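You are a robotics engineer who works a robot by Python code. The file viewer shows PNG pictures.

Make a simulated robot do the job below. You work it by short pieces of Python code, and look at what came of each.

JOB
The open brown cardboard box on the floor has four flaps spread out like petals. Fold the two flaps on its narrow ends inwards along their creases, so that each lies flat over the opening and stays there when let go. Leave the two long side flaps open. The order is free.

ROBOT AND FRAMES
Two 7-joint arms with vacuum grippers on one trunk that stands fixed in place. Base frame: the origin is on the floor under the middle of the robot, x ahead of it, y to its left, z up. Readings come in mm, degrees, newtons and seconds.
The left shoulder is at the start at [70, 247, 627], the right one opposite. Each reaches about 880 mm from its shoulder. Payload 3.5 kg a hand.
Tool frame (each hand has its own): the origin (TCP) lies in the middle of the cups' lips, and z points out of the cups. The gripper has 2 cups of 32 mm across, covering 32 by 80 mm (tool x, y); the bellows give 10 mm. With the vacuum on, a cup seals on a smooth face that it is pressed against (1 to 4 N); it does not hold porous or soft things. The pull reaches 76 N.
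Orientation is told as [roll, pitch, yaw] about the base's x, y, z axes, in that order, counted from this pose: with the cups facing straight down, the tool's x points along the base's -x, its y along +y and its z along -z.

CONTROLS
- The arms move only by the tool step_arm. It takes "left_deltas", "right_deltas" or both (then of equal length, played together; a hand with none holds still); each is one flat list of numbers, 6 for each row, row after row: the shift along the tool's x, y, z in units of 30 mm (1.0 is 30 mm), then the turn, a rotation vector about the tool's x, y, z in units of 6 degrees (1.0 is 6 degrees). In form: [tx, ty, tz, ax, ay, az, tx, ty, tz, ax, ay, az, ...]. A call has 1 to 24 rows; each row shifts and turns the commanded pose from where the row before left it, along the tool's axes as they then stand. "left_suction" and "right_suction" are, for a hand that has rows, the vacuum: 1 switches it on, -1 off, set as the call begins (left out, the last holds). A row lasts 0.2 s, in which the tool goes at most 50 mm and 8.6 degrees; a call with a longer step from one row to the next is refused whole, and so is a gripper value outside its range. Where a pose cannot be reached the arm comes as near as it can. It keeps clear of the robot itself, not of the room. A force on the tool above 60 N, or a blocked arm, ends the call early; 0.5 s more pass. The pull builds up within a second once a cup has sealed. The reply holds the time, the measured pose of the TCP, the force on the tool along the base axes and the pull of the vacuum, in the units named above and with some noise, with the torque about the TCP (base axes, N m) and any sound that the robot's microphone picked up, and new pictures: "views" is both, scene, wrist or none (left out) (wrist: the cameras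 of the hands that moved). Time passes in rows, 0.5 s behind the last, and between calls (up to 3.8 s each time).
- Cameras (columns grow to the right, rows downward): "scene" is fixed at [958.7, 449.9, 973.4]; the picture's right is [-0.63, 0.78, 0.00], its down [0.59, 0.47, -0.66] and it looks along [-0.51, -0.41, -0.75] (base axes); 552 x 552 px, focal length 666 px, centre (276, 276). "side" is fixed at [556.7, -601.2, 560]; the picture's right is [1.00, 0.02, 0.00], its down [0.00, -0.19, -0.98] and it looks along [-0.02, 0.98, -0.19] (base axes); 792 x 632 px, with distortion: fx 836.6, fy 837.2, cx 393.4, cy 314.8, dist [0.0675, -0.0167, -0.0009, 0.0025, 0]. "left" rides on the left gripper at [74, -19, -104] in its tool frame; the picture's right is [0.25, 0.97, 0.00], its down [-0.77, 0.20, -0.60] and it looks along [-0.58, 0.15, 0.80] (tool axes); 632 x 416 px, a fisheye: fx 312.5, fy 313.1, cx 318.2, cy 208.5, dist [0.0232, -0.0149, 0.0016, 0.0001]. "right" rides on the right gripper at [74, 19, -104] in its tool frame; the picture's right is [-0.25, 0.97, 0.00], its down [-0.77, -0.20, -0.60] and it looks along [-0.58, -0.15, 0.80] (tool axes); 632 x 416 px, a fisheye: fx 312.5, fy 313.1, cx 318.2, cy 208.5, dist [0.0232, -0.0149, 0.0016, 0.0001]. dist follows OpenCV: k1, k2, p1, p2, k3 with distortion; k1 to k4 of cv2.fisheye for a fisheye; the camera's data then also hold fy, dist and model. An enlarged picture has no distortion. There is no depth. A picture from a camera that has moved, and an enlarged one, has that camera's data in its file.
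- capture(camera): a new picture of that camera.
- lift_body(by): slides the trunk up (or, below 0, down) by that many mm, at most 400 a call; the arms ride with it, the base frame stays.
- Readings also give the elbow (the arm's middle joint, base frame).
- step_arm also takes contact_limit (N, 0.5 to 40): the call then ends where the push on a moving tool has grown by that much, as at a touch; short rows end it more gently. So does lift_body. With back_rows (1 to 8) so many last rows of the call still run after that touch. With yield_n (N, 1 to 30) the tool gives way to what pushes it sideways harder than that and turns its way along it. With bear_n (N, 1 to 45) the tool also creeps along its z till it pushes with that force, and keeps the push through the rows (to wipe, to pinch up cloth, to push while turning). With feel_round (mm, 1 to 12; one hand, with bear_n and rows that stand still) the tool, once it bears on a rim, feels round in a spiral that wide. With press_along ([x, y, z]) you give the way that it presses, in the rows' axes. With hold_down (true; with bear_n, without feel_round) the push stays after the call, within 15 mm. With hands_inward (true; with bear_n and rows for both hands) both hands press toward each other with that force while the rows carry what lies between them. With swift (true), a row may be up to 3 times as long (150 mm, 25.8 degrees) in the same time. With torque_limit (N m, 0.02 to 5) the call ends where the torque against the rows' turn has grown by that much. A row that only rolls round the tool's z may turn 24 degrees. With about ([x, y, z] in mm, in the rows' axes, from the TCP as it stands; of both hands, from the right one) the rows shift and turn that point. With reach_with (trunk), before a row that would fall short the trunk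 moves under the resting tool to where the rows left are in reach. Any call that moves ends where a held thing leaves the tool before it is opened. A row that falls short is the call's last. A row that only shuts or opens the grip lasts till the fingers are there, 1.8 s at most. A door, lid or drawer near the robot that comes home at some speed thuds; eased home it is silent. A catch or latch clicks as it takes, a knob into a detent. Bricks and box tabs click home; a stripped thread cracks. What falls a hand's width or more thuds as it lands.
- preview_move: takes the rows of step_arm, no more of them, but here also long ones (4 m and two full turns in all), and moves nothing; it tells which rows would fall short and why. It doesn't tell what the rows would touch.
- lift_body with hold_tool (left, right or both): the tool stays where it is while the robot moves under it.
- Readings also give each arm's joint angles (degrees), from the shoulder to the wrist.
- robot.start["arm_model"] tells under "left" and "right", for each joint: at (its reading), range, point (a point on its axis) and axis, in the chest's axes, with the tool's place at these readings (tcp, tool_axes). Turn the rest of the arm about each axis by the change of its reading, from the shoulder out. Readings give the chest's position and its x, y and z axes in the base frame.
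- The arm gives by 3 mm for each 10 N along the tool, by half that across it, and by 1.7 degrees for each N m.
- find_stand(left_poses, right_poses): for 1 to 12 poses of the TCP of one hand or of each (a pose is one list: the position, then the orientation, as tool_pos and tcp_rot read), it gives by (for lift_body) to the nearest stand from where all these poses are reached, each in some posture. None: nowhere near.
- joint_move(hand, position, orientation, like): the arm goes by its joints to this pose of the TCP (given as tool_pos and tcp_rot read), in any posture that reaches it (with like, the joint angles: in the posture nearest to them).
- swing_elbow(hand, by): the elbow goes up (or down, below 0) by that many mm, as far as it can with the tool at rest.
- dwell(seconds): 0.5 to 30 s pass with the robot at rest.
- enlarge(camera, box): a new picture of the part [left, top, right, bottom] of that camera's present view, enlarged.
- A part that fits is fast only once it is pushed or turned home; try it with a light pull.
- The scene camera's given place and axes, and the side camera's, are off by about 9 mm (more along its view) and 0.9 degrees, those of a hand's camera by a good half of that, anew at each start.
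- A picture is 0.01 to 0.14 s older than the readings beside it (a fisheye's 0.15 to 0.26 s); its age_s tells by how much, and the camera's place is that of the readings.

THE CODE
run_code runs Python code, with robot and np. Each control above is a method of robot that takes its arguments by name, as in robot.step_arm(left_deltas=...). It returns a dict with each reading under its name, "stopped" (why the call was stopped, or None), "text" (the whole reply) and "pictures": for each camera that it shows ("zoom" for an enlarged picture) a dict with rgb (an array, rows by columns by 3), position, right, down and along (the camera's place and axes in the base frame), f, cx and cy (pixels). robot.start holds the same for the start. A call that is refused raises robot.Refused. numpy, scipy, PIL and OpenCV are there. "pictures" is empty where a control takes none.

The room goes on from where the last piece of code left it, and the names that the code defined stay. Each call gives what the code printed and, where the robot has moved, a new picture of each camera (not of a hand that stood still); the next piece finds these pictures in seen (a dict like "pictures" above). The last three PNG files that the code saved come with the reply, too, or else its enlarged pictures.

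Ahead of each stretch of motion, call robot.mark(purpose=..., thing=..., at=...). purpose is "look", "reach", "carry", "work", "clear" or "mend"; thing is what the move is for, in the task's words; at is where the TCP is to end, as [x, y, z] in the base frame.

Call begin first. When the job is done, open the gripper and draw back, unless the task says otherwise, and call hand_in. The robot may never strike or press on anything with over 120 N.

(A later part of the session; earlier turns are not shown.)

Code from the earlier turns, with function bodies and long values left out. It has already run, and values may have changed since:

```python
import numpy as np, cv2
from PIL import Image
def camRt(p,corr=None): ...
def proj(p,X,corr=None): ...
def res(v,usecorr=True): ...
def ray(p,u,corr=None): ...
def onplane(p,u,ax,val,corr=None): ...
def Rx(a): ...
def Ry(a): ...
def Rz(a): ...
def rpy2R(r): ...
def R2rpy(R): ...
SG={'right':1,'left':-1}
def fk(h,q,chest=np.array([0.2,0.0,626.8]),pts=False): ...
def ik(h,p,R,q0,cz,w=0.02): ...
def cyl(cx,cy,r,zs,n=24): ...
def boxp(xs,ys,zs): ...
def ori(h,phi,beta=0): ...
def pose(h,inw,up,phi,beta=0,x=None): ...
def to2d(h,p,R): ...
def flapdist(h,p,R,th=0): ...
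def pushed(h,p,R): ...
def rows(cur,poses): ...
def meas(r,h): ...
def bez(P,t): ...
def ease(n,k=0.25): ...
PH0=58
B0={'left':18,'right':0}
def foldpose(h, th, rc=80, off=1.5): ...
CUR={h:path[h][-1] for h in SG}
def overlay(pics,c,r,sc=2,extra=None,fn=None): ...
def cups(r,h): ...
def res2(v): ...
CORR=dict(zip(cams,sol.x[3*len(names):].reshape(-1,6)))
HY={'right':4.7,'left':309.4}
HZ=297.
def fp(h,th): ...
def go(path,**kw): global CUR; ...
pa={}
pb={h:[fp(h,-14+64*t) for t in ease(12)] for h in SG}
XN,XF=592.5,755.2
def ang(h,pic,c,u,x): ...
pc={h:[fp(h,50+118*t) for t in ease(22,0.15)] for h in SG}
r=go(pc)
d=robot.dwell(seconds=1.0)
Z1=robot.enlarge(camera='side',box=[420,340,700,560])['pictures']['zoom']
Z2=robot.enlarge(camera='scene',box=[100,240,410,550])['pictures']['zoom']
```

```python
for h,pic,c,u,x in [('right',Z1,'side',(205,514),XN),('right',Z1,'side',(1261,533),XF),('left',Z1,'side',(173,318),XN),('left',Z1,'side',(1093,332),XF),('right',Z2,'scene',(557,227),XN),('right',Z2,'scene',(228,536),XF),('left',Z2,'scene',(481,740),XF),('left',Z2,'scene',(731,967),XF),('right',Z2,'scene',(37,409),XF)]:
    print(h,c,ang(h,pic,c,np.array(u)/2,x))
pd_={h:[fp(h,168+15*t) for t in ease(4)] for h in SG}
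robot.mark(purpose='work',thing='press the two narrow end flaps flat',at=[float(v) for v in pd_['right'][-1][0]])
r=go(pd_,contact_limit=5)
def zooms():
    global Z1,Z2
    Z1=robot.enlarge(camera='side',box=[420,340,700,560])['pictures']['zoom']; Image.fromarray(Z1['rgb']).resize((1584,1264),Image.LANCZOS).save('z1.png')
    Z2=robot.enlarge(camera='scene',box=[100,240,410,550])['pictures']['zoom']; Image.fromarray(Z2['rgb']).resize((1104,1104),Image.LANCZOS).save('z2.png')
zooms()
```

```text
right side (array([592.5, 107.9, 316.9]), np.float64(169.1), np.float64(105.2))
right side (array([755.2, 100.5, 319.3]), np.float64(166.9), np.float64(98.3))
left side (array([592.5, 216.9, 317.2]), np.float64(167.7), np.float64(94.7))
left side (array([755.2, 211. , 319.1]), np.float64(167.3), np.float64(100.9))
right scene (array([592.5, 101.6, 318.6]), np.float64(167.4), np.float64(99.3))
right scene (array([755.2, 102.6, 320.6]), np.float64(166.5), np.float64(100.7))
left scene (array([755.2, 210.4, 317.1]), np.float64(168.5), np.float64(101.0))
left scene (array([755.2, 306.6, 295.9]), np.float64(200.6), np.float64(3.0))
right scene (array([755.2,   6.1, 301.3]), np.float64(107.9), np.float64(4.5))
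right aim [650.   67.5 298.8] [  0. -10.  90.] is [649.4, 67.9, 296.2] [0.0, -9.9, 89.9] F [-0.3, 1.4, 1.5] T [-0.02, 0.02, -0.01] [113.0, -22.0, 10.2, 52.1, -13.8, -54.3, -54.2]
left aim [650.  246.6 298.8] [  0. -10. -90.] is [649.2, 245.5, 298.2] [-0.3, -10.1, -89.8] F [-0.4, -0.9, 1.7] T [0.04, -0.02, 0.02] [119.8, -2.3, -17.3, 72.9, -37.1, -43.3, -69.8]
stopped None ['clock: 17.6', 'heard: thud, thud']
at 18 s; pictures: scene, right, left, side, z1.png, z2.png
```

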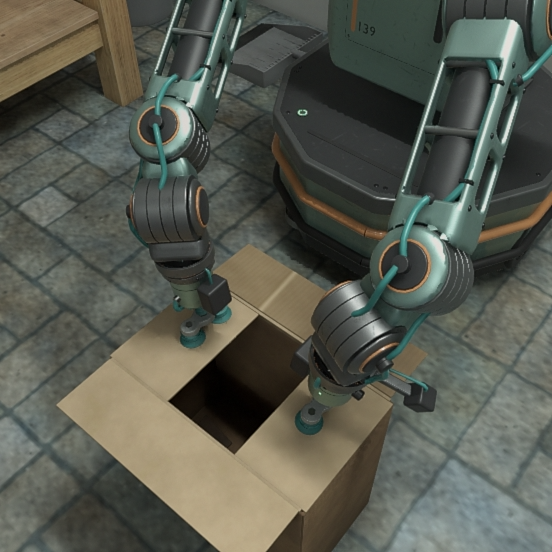

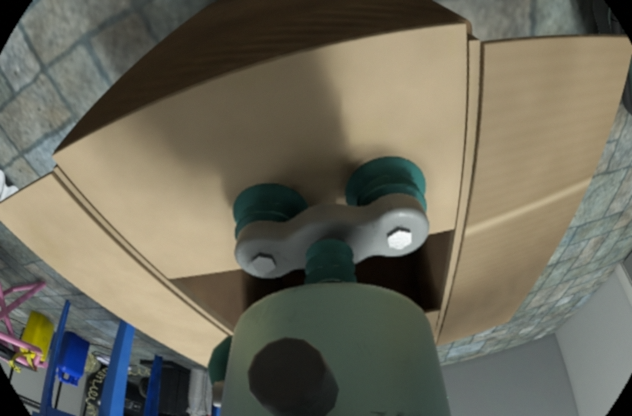

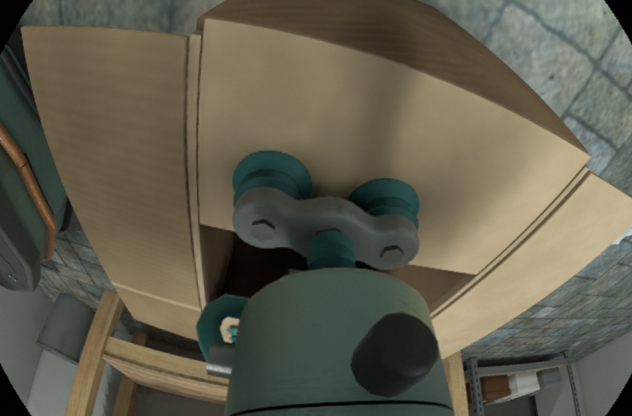

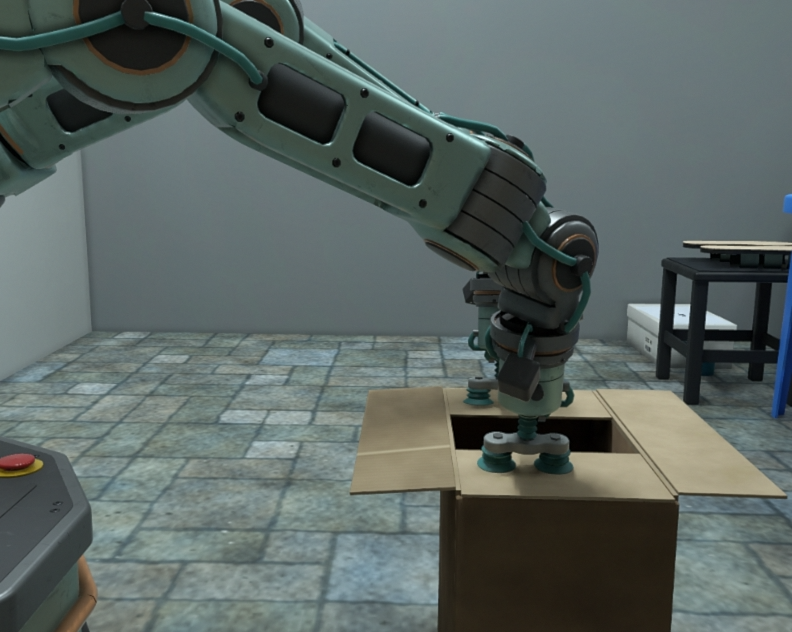

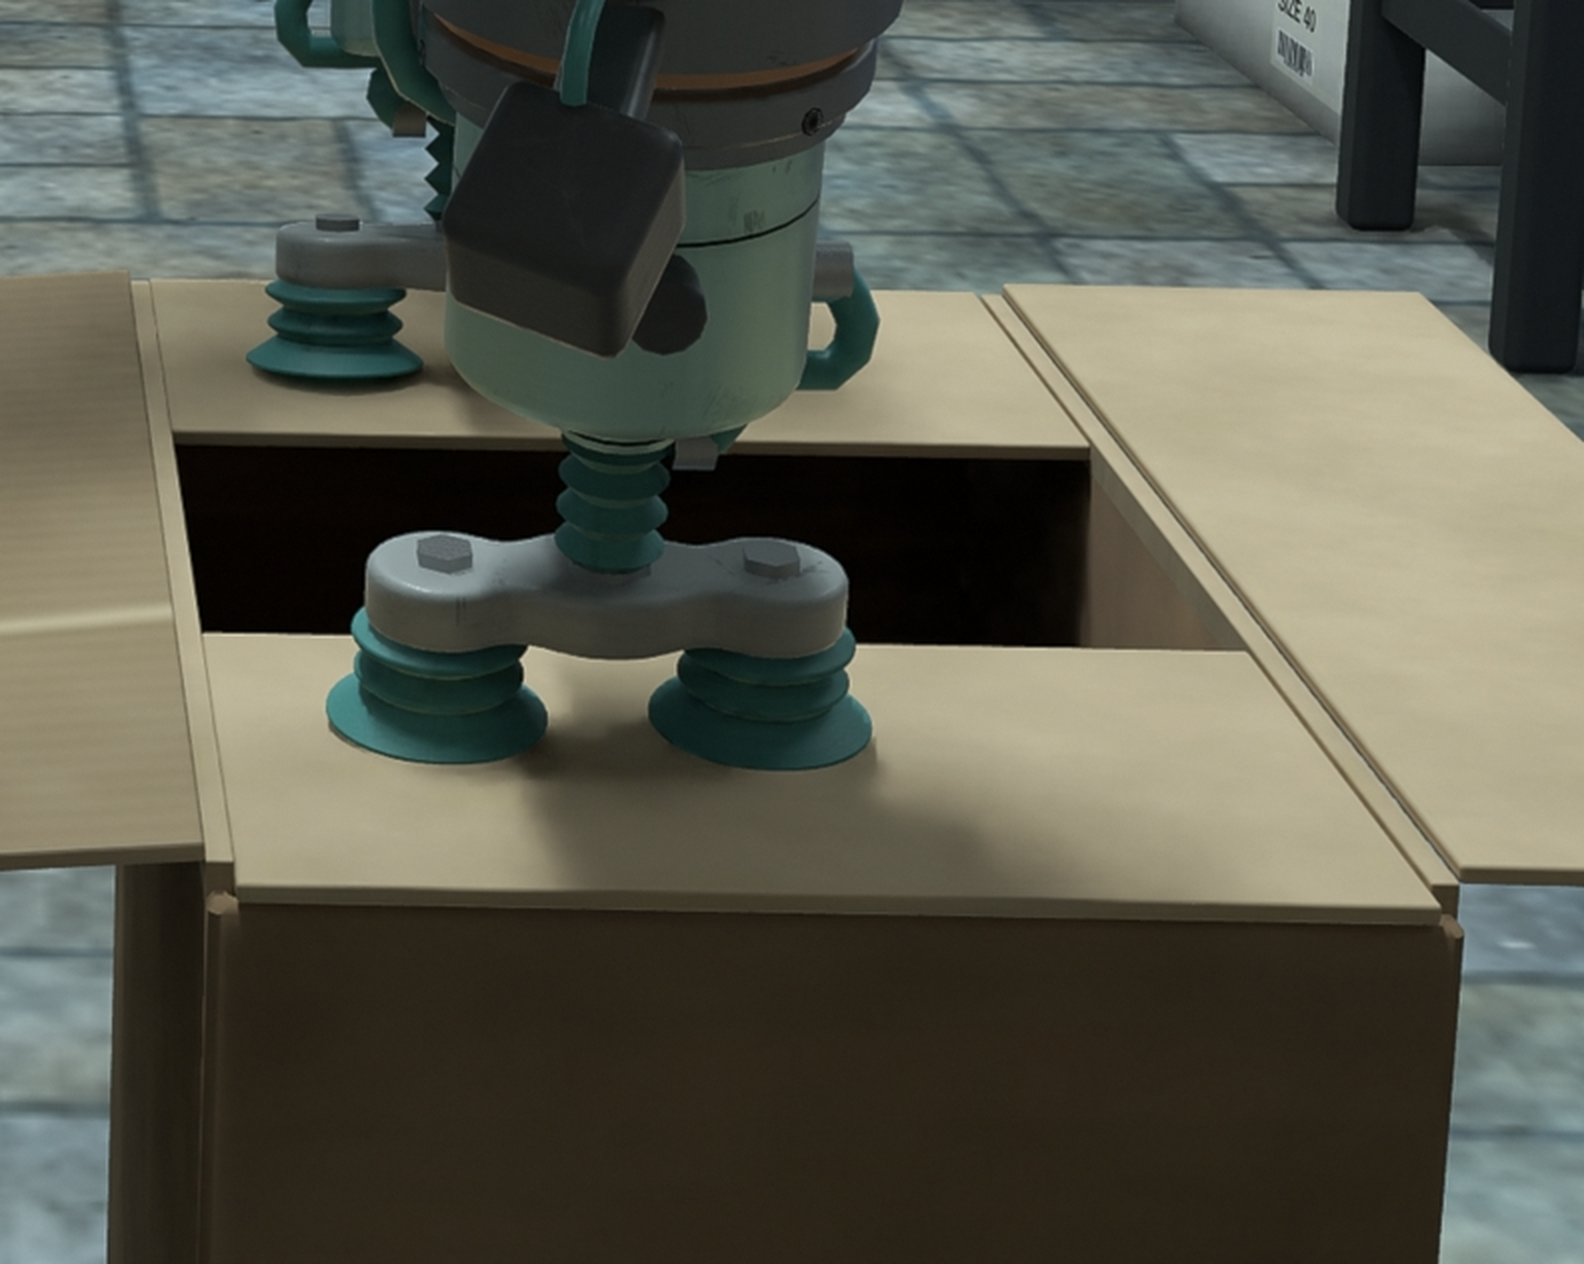

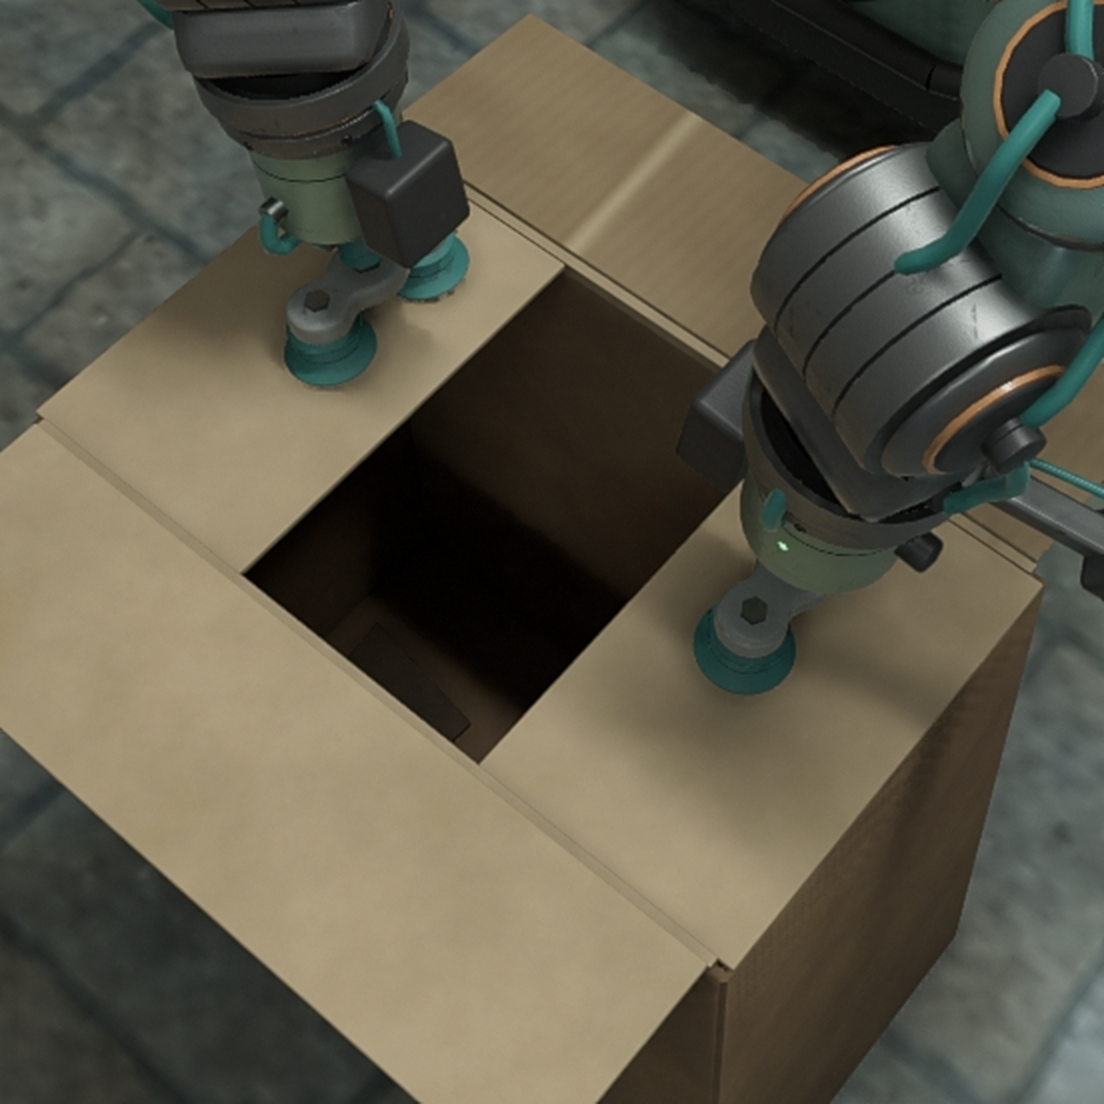

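```python
Zflat=(Z1,Z2)
pe={}
for h in SG:
    p,R=CUR[h]; p1=p+np.array([-45,-SG[h]*55,160.])
    pe[h]=[(bez([p,p+[0,0,80.],p1],t),R) for t in ease(9,0.35)]
robot.mark(purpose='clear',thing='the two folded end flaps',at=[float(v) for v in pe['right'][-1][0]])
r=go(pe,left_suction=-1,right_suction=-1)
d=robot.dwell(seconds=2.0); print(d['text'])
zooms()
```

```text
right aim [605.   12.5 458.8] [  0. -10.  90.] is [605.0, 12.3, 457.0] [0.0, -10.0, 89.9] F [0.6, -0.2, -0.1] T [0.02, 0.0, 0.03] [137.7, -14.4, 14.3, 71.8, -19.9, -59.0, -52.2]
left aim [605.  301.6 458.8] [  0. -10. -90.] is [604.5, 300.9, 457.8] [-0.2, -10.2, -89.8] F [0.0, 0.2, 0.8] T [0.01, 0.01, 0.03] [139.4, 1.6, -21.9, 80.4, -43.7, -56.4, -70.4]
stopped None ['clock: 19.9']
clock: 21.9
left_tool_pos: [604.6, 300.7, 457.6]
left_tcp_rot: [-0.2, -10.2, -89.8]
left_wrist_force: [0.3, -0.2, 0.8]
left_mean force: [-0.1, -0.01, -0.09]
left_ft_torque: [0.01, -0.05, -0.02]
left_pull: 0.0
left_joint angles: [139.4, 1.6, -21.9, 80.3, -43.7, -56.4, -70.4]
left_elbow: [320.4, 270.3, 778.4]
right_tool_pos: [605.0, 12.3, 456.7]
right_tcp_rot: [0.0, -10.0, 89.9]
right_wrist_force: [0.2, 0.2, 0.6]
right_mean force: [0.04, 0.01, -0.02]
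right_ft_torque: [0.01, -0.03, 0.0]
right_pull: 0.1
right_joint angles: [137.6, -14.4, 14.2, 71.7, -19.9, -59.0, -52.2]
right_elbow: [322.0, -149.8, 762.4]
trunk travel left (down, up): [-23.0, 817.0]
chest position: [-0.5, 2.0, 526.9]
chest axes: [[1.0, 0.0, -0.0002], [0.0, 1.0, -0.0001], [0.0002, 0.0001, 1.0]]
at 22 s; pictures: scene, right, left, side, z1.png, z2.png
```

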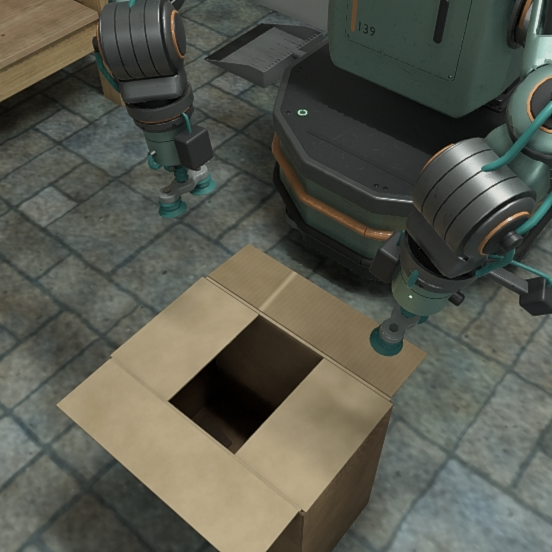

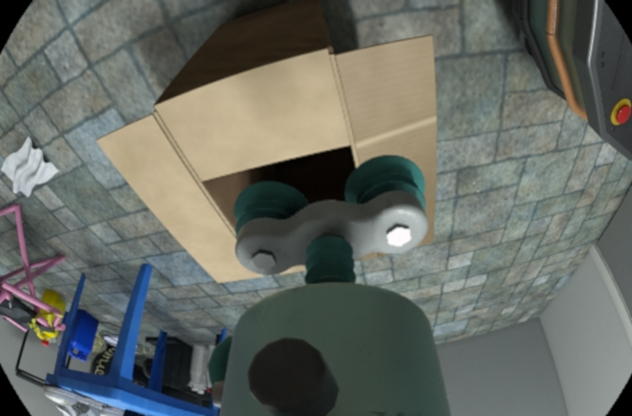

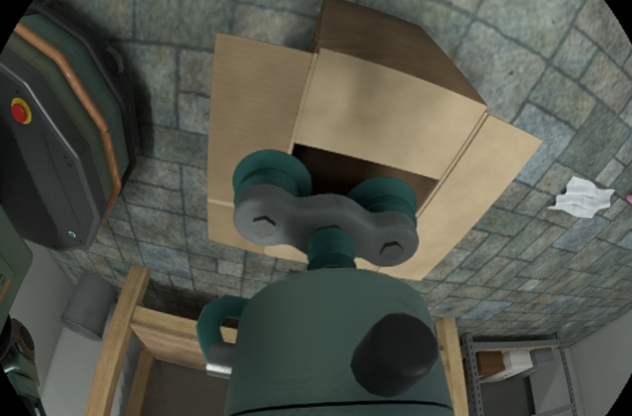

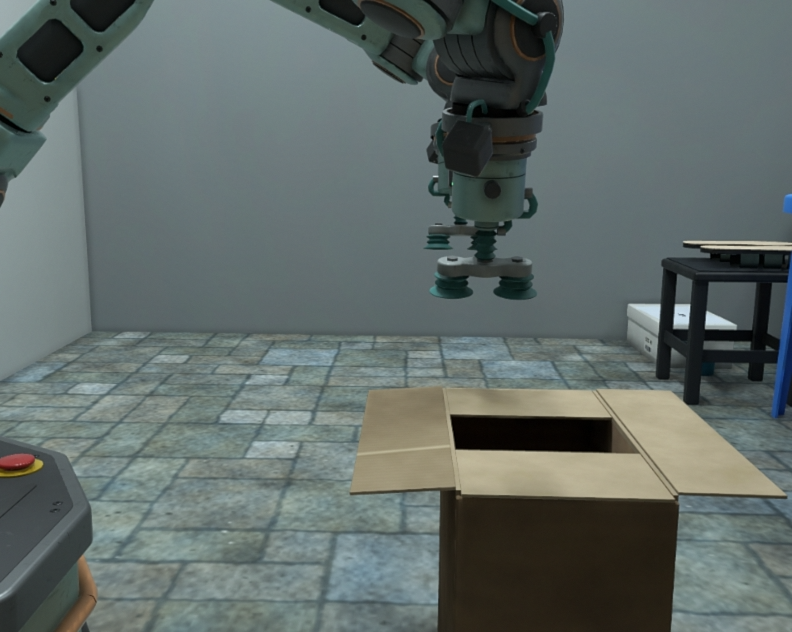

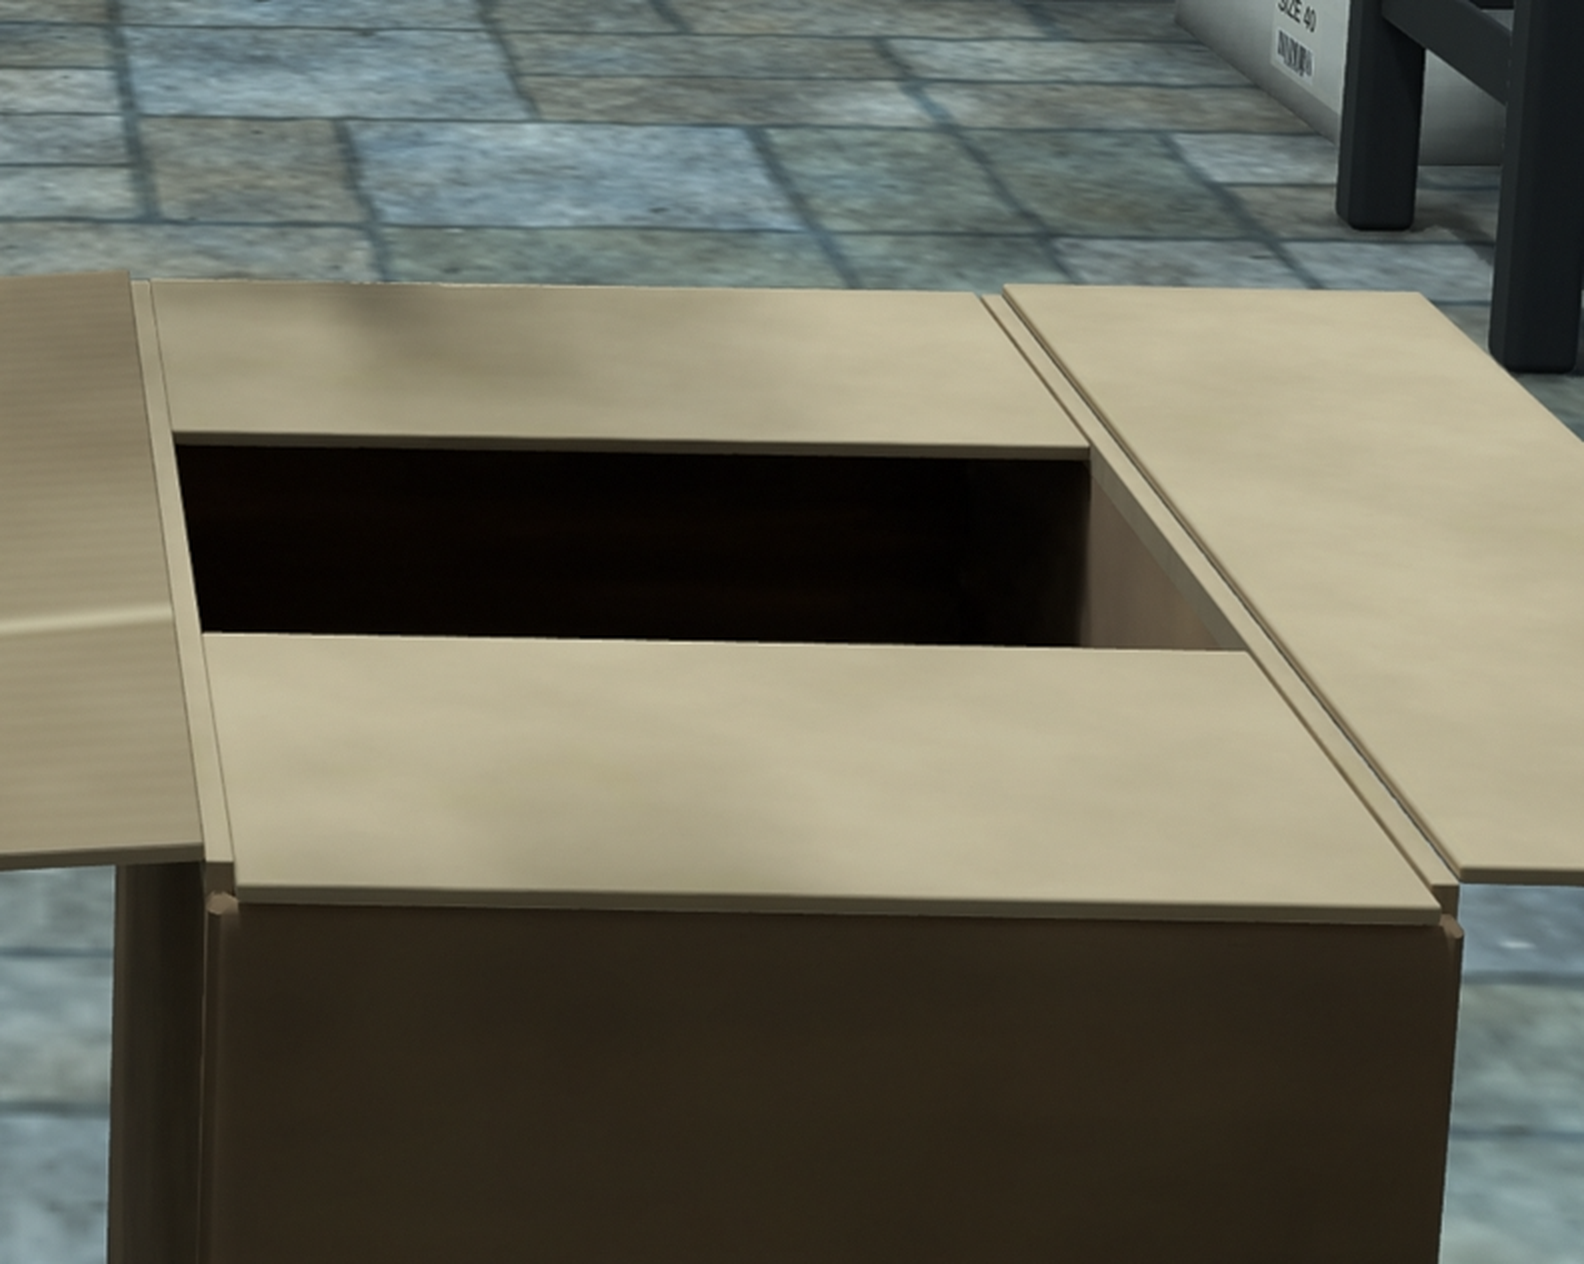

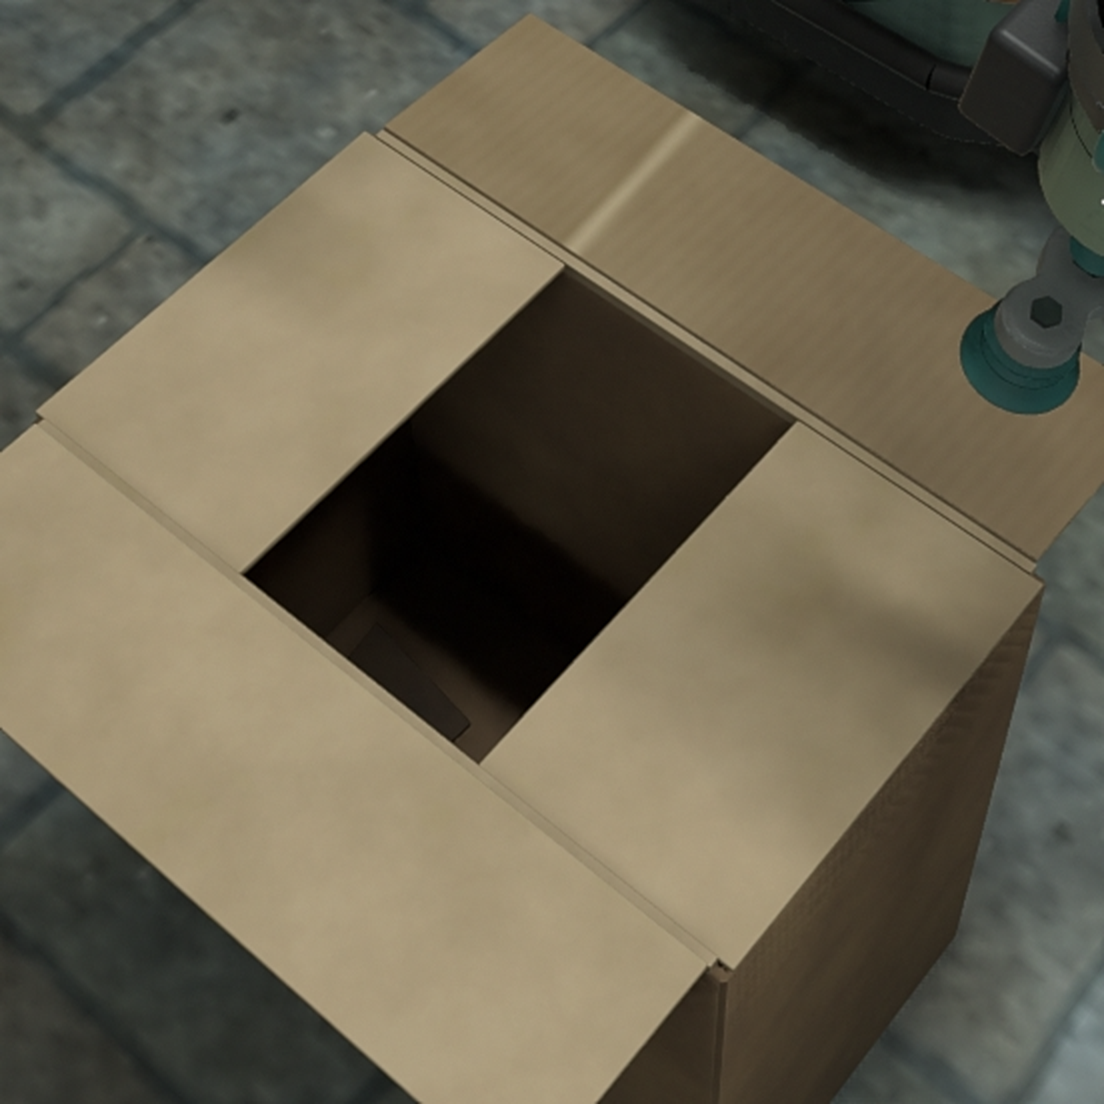

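Request:
hand_in()

```text
Handed in.
```

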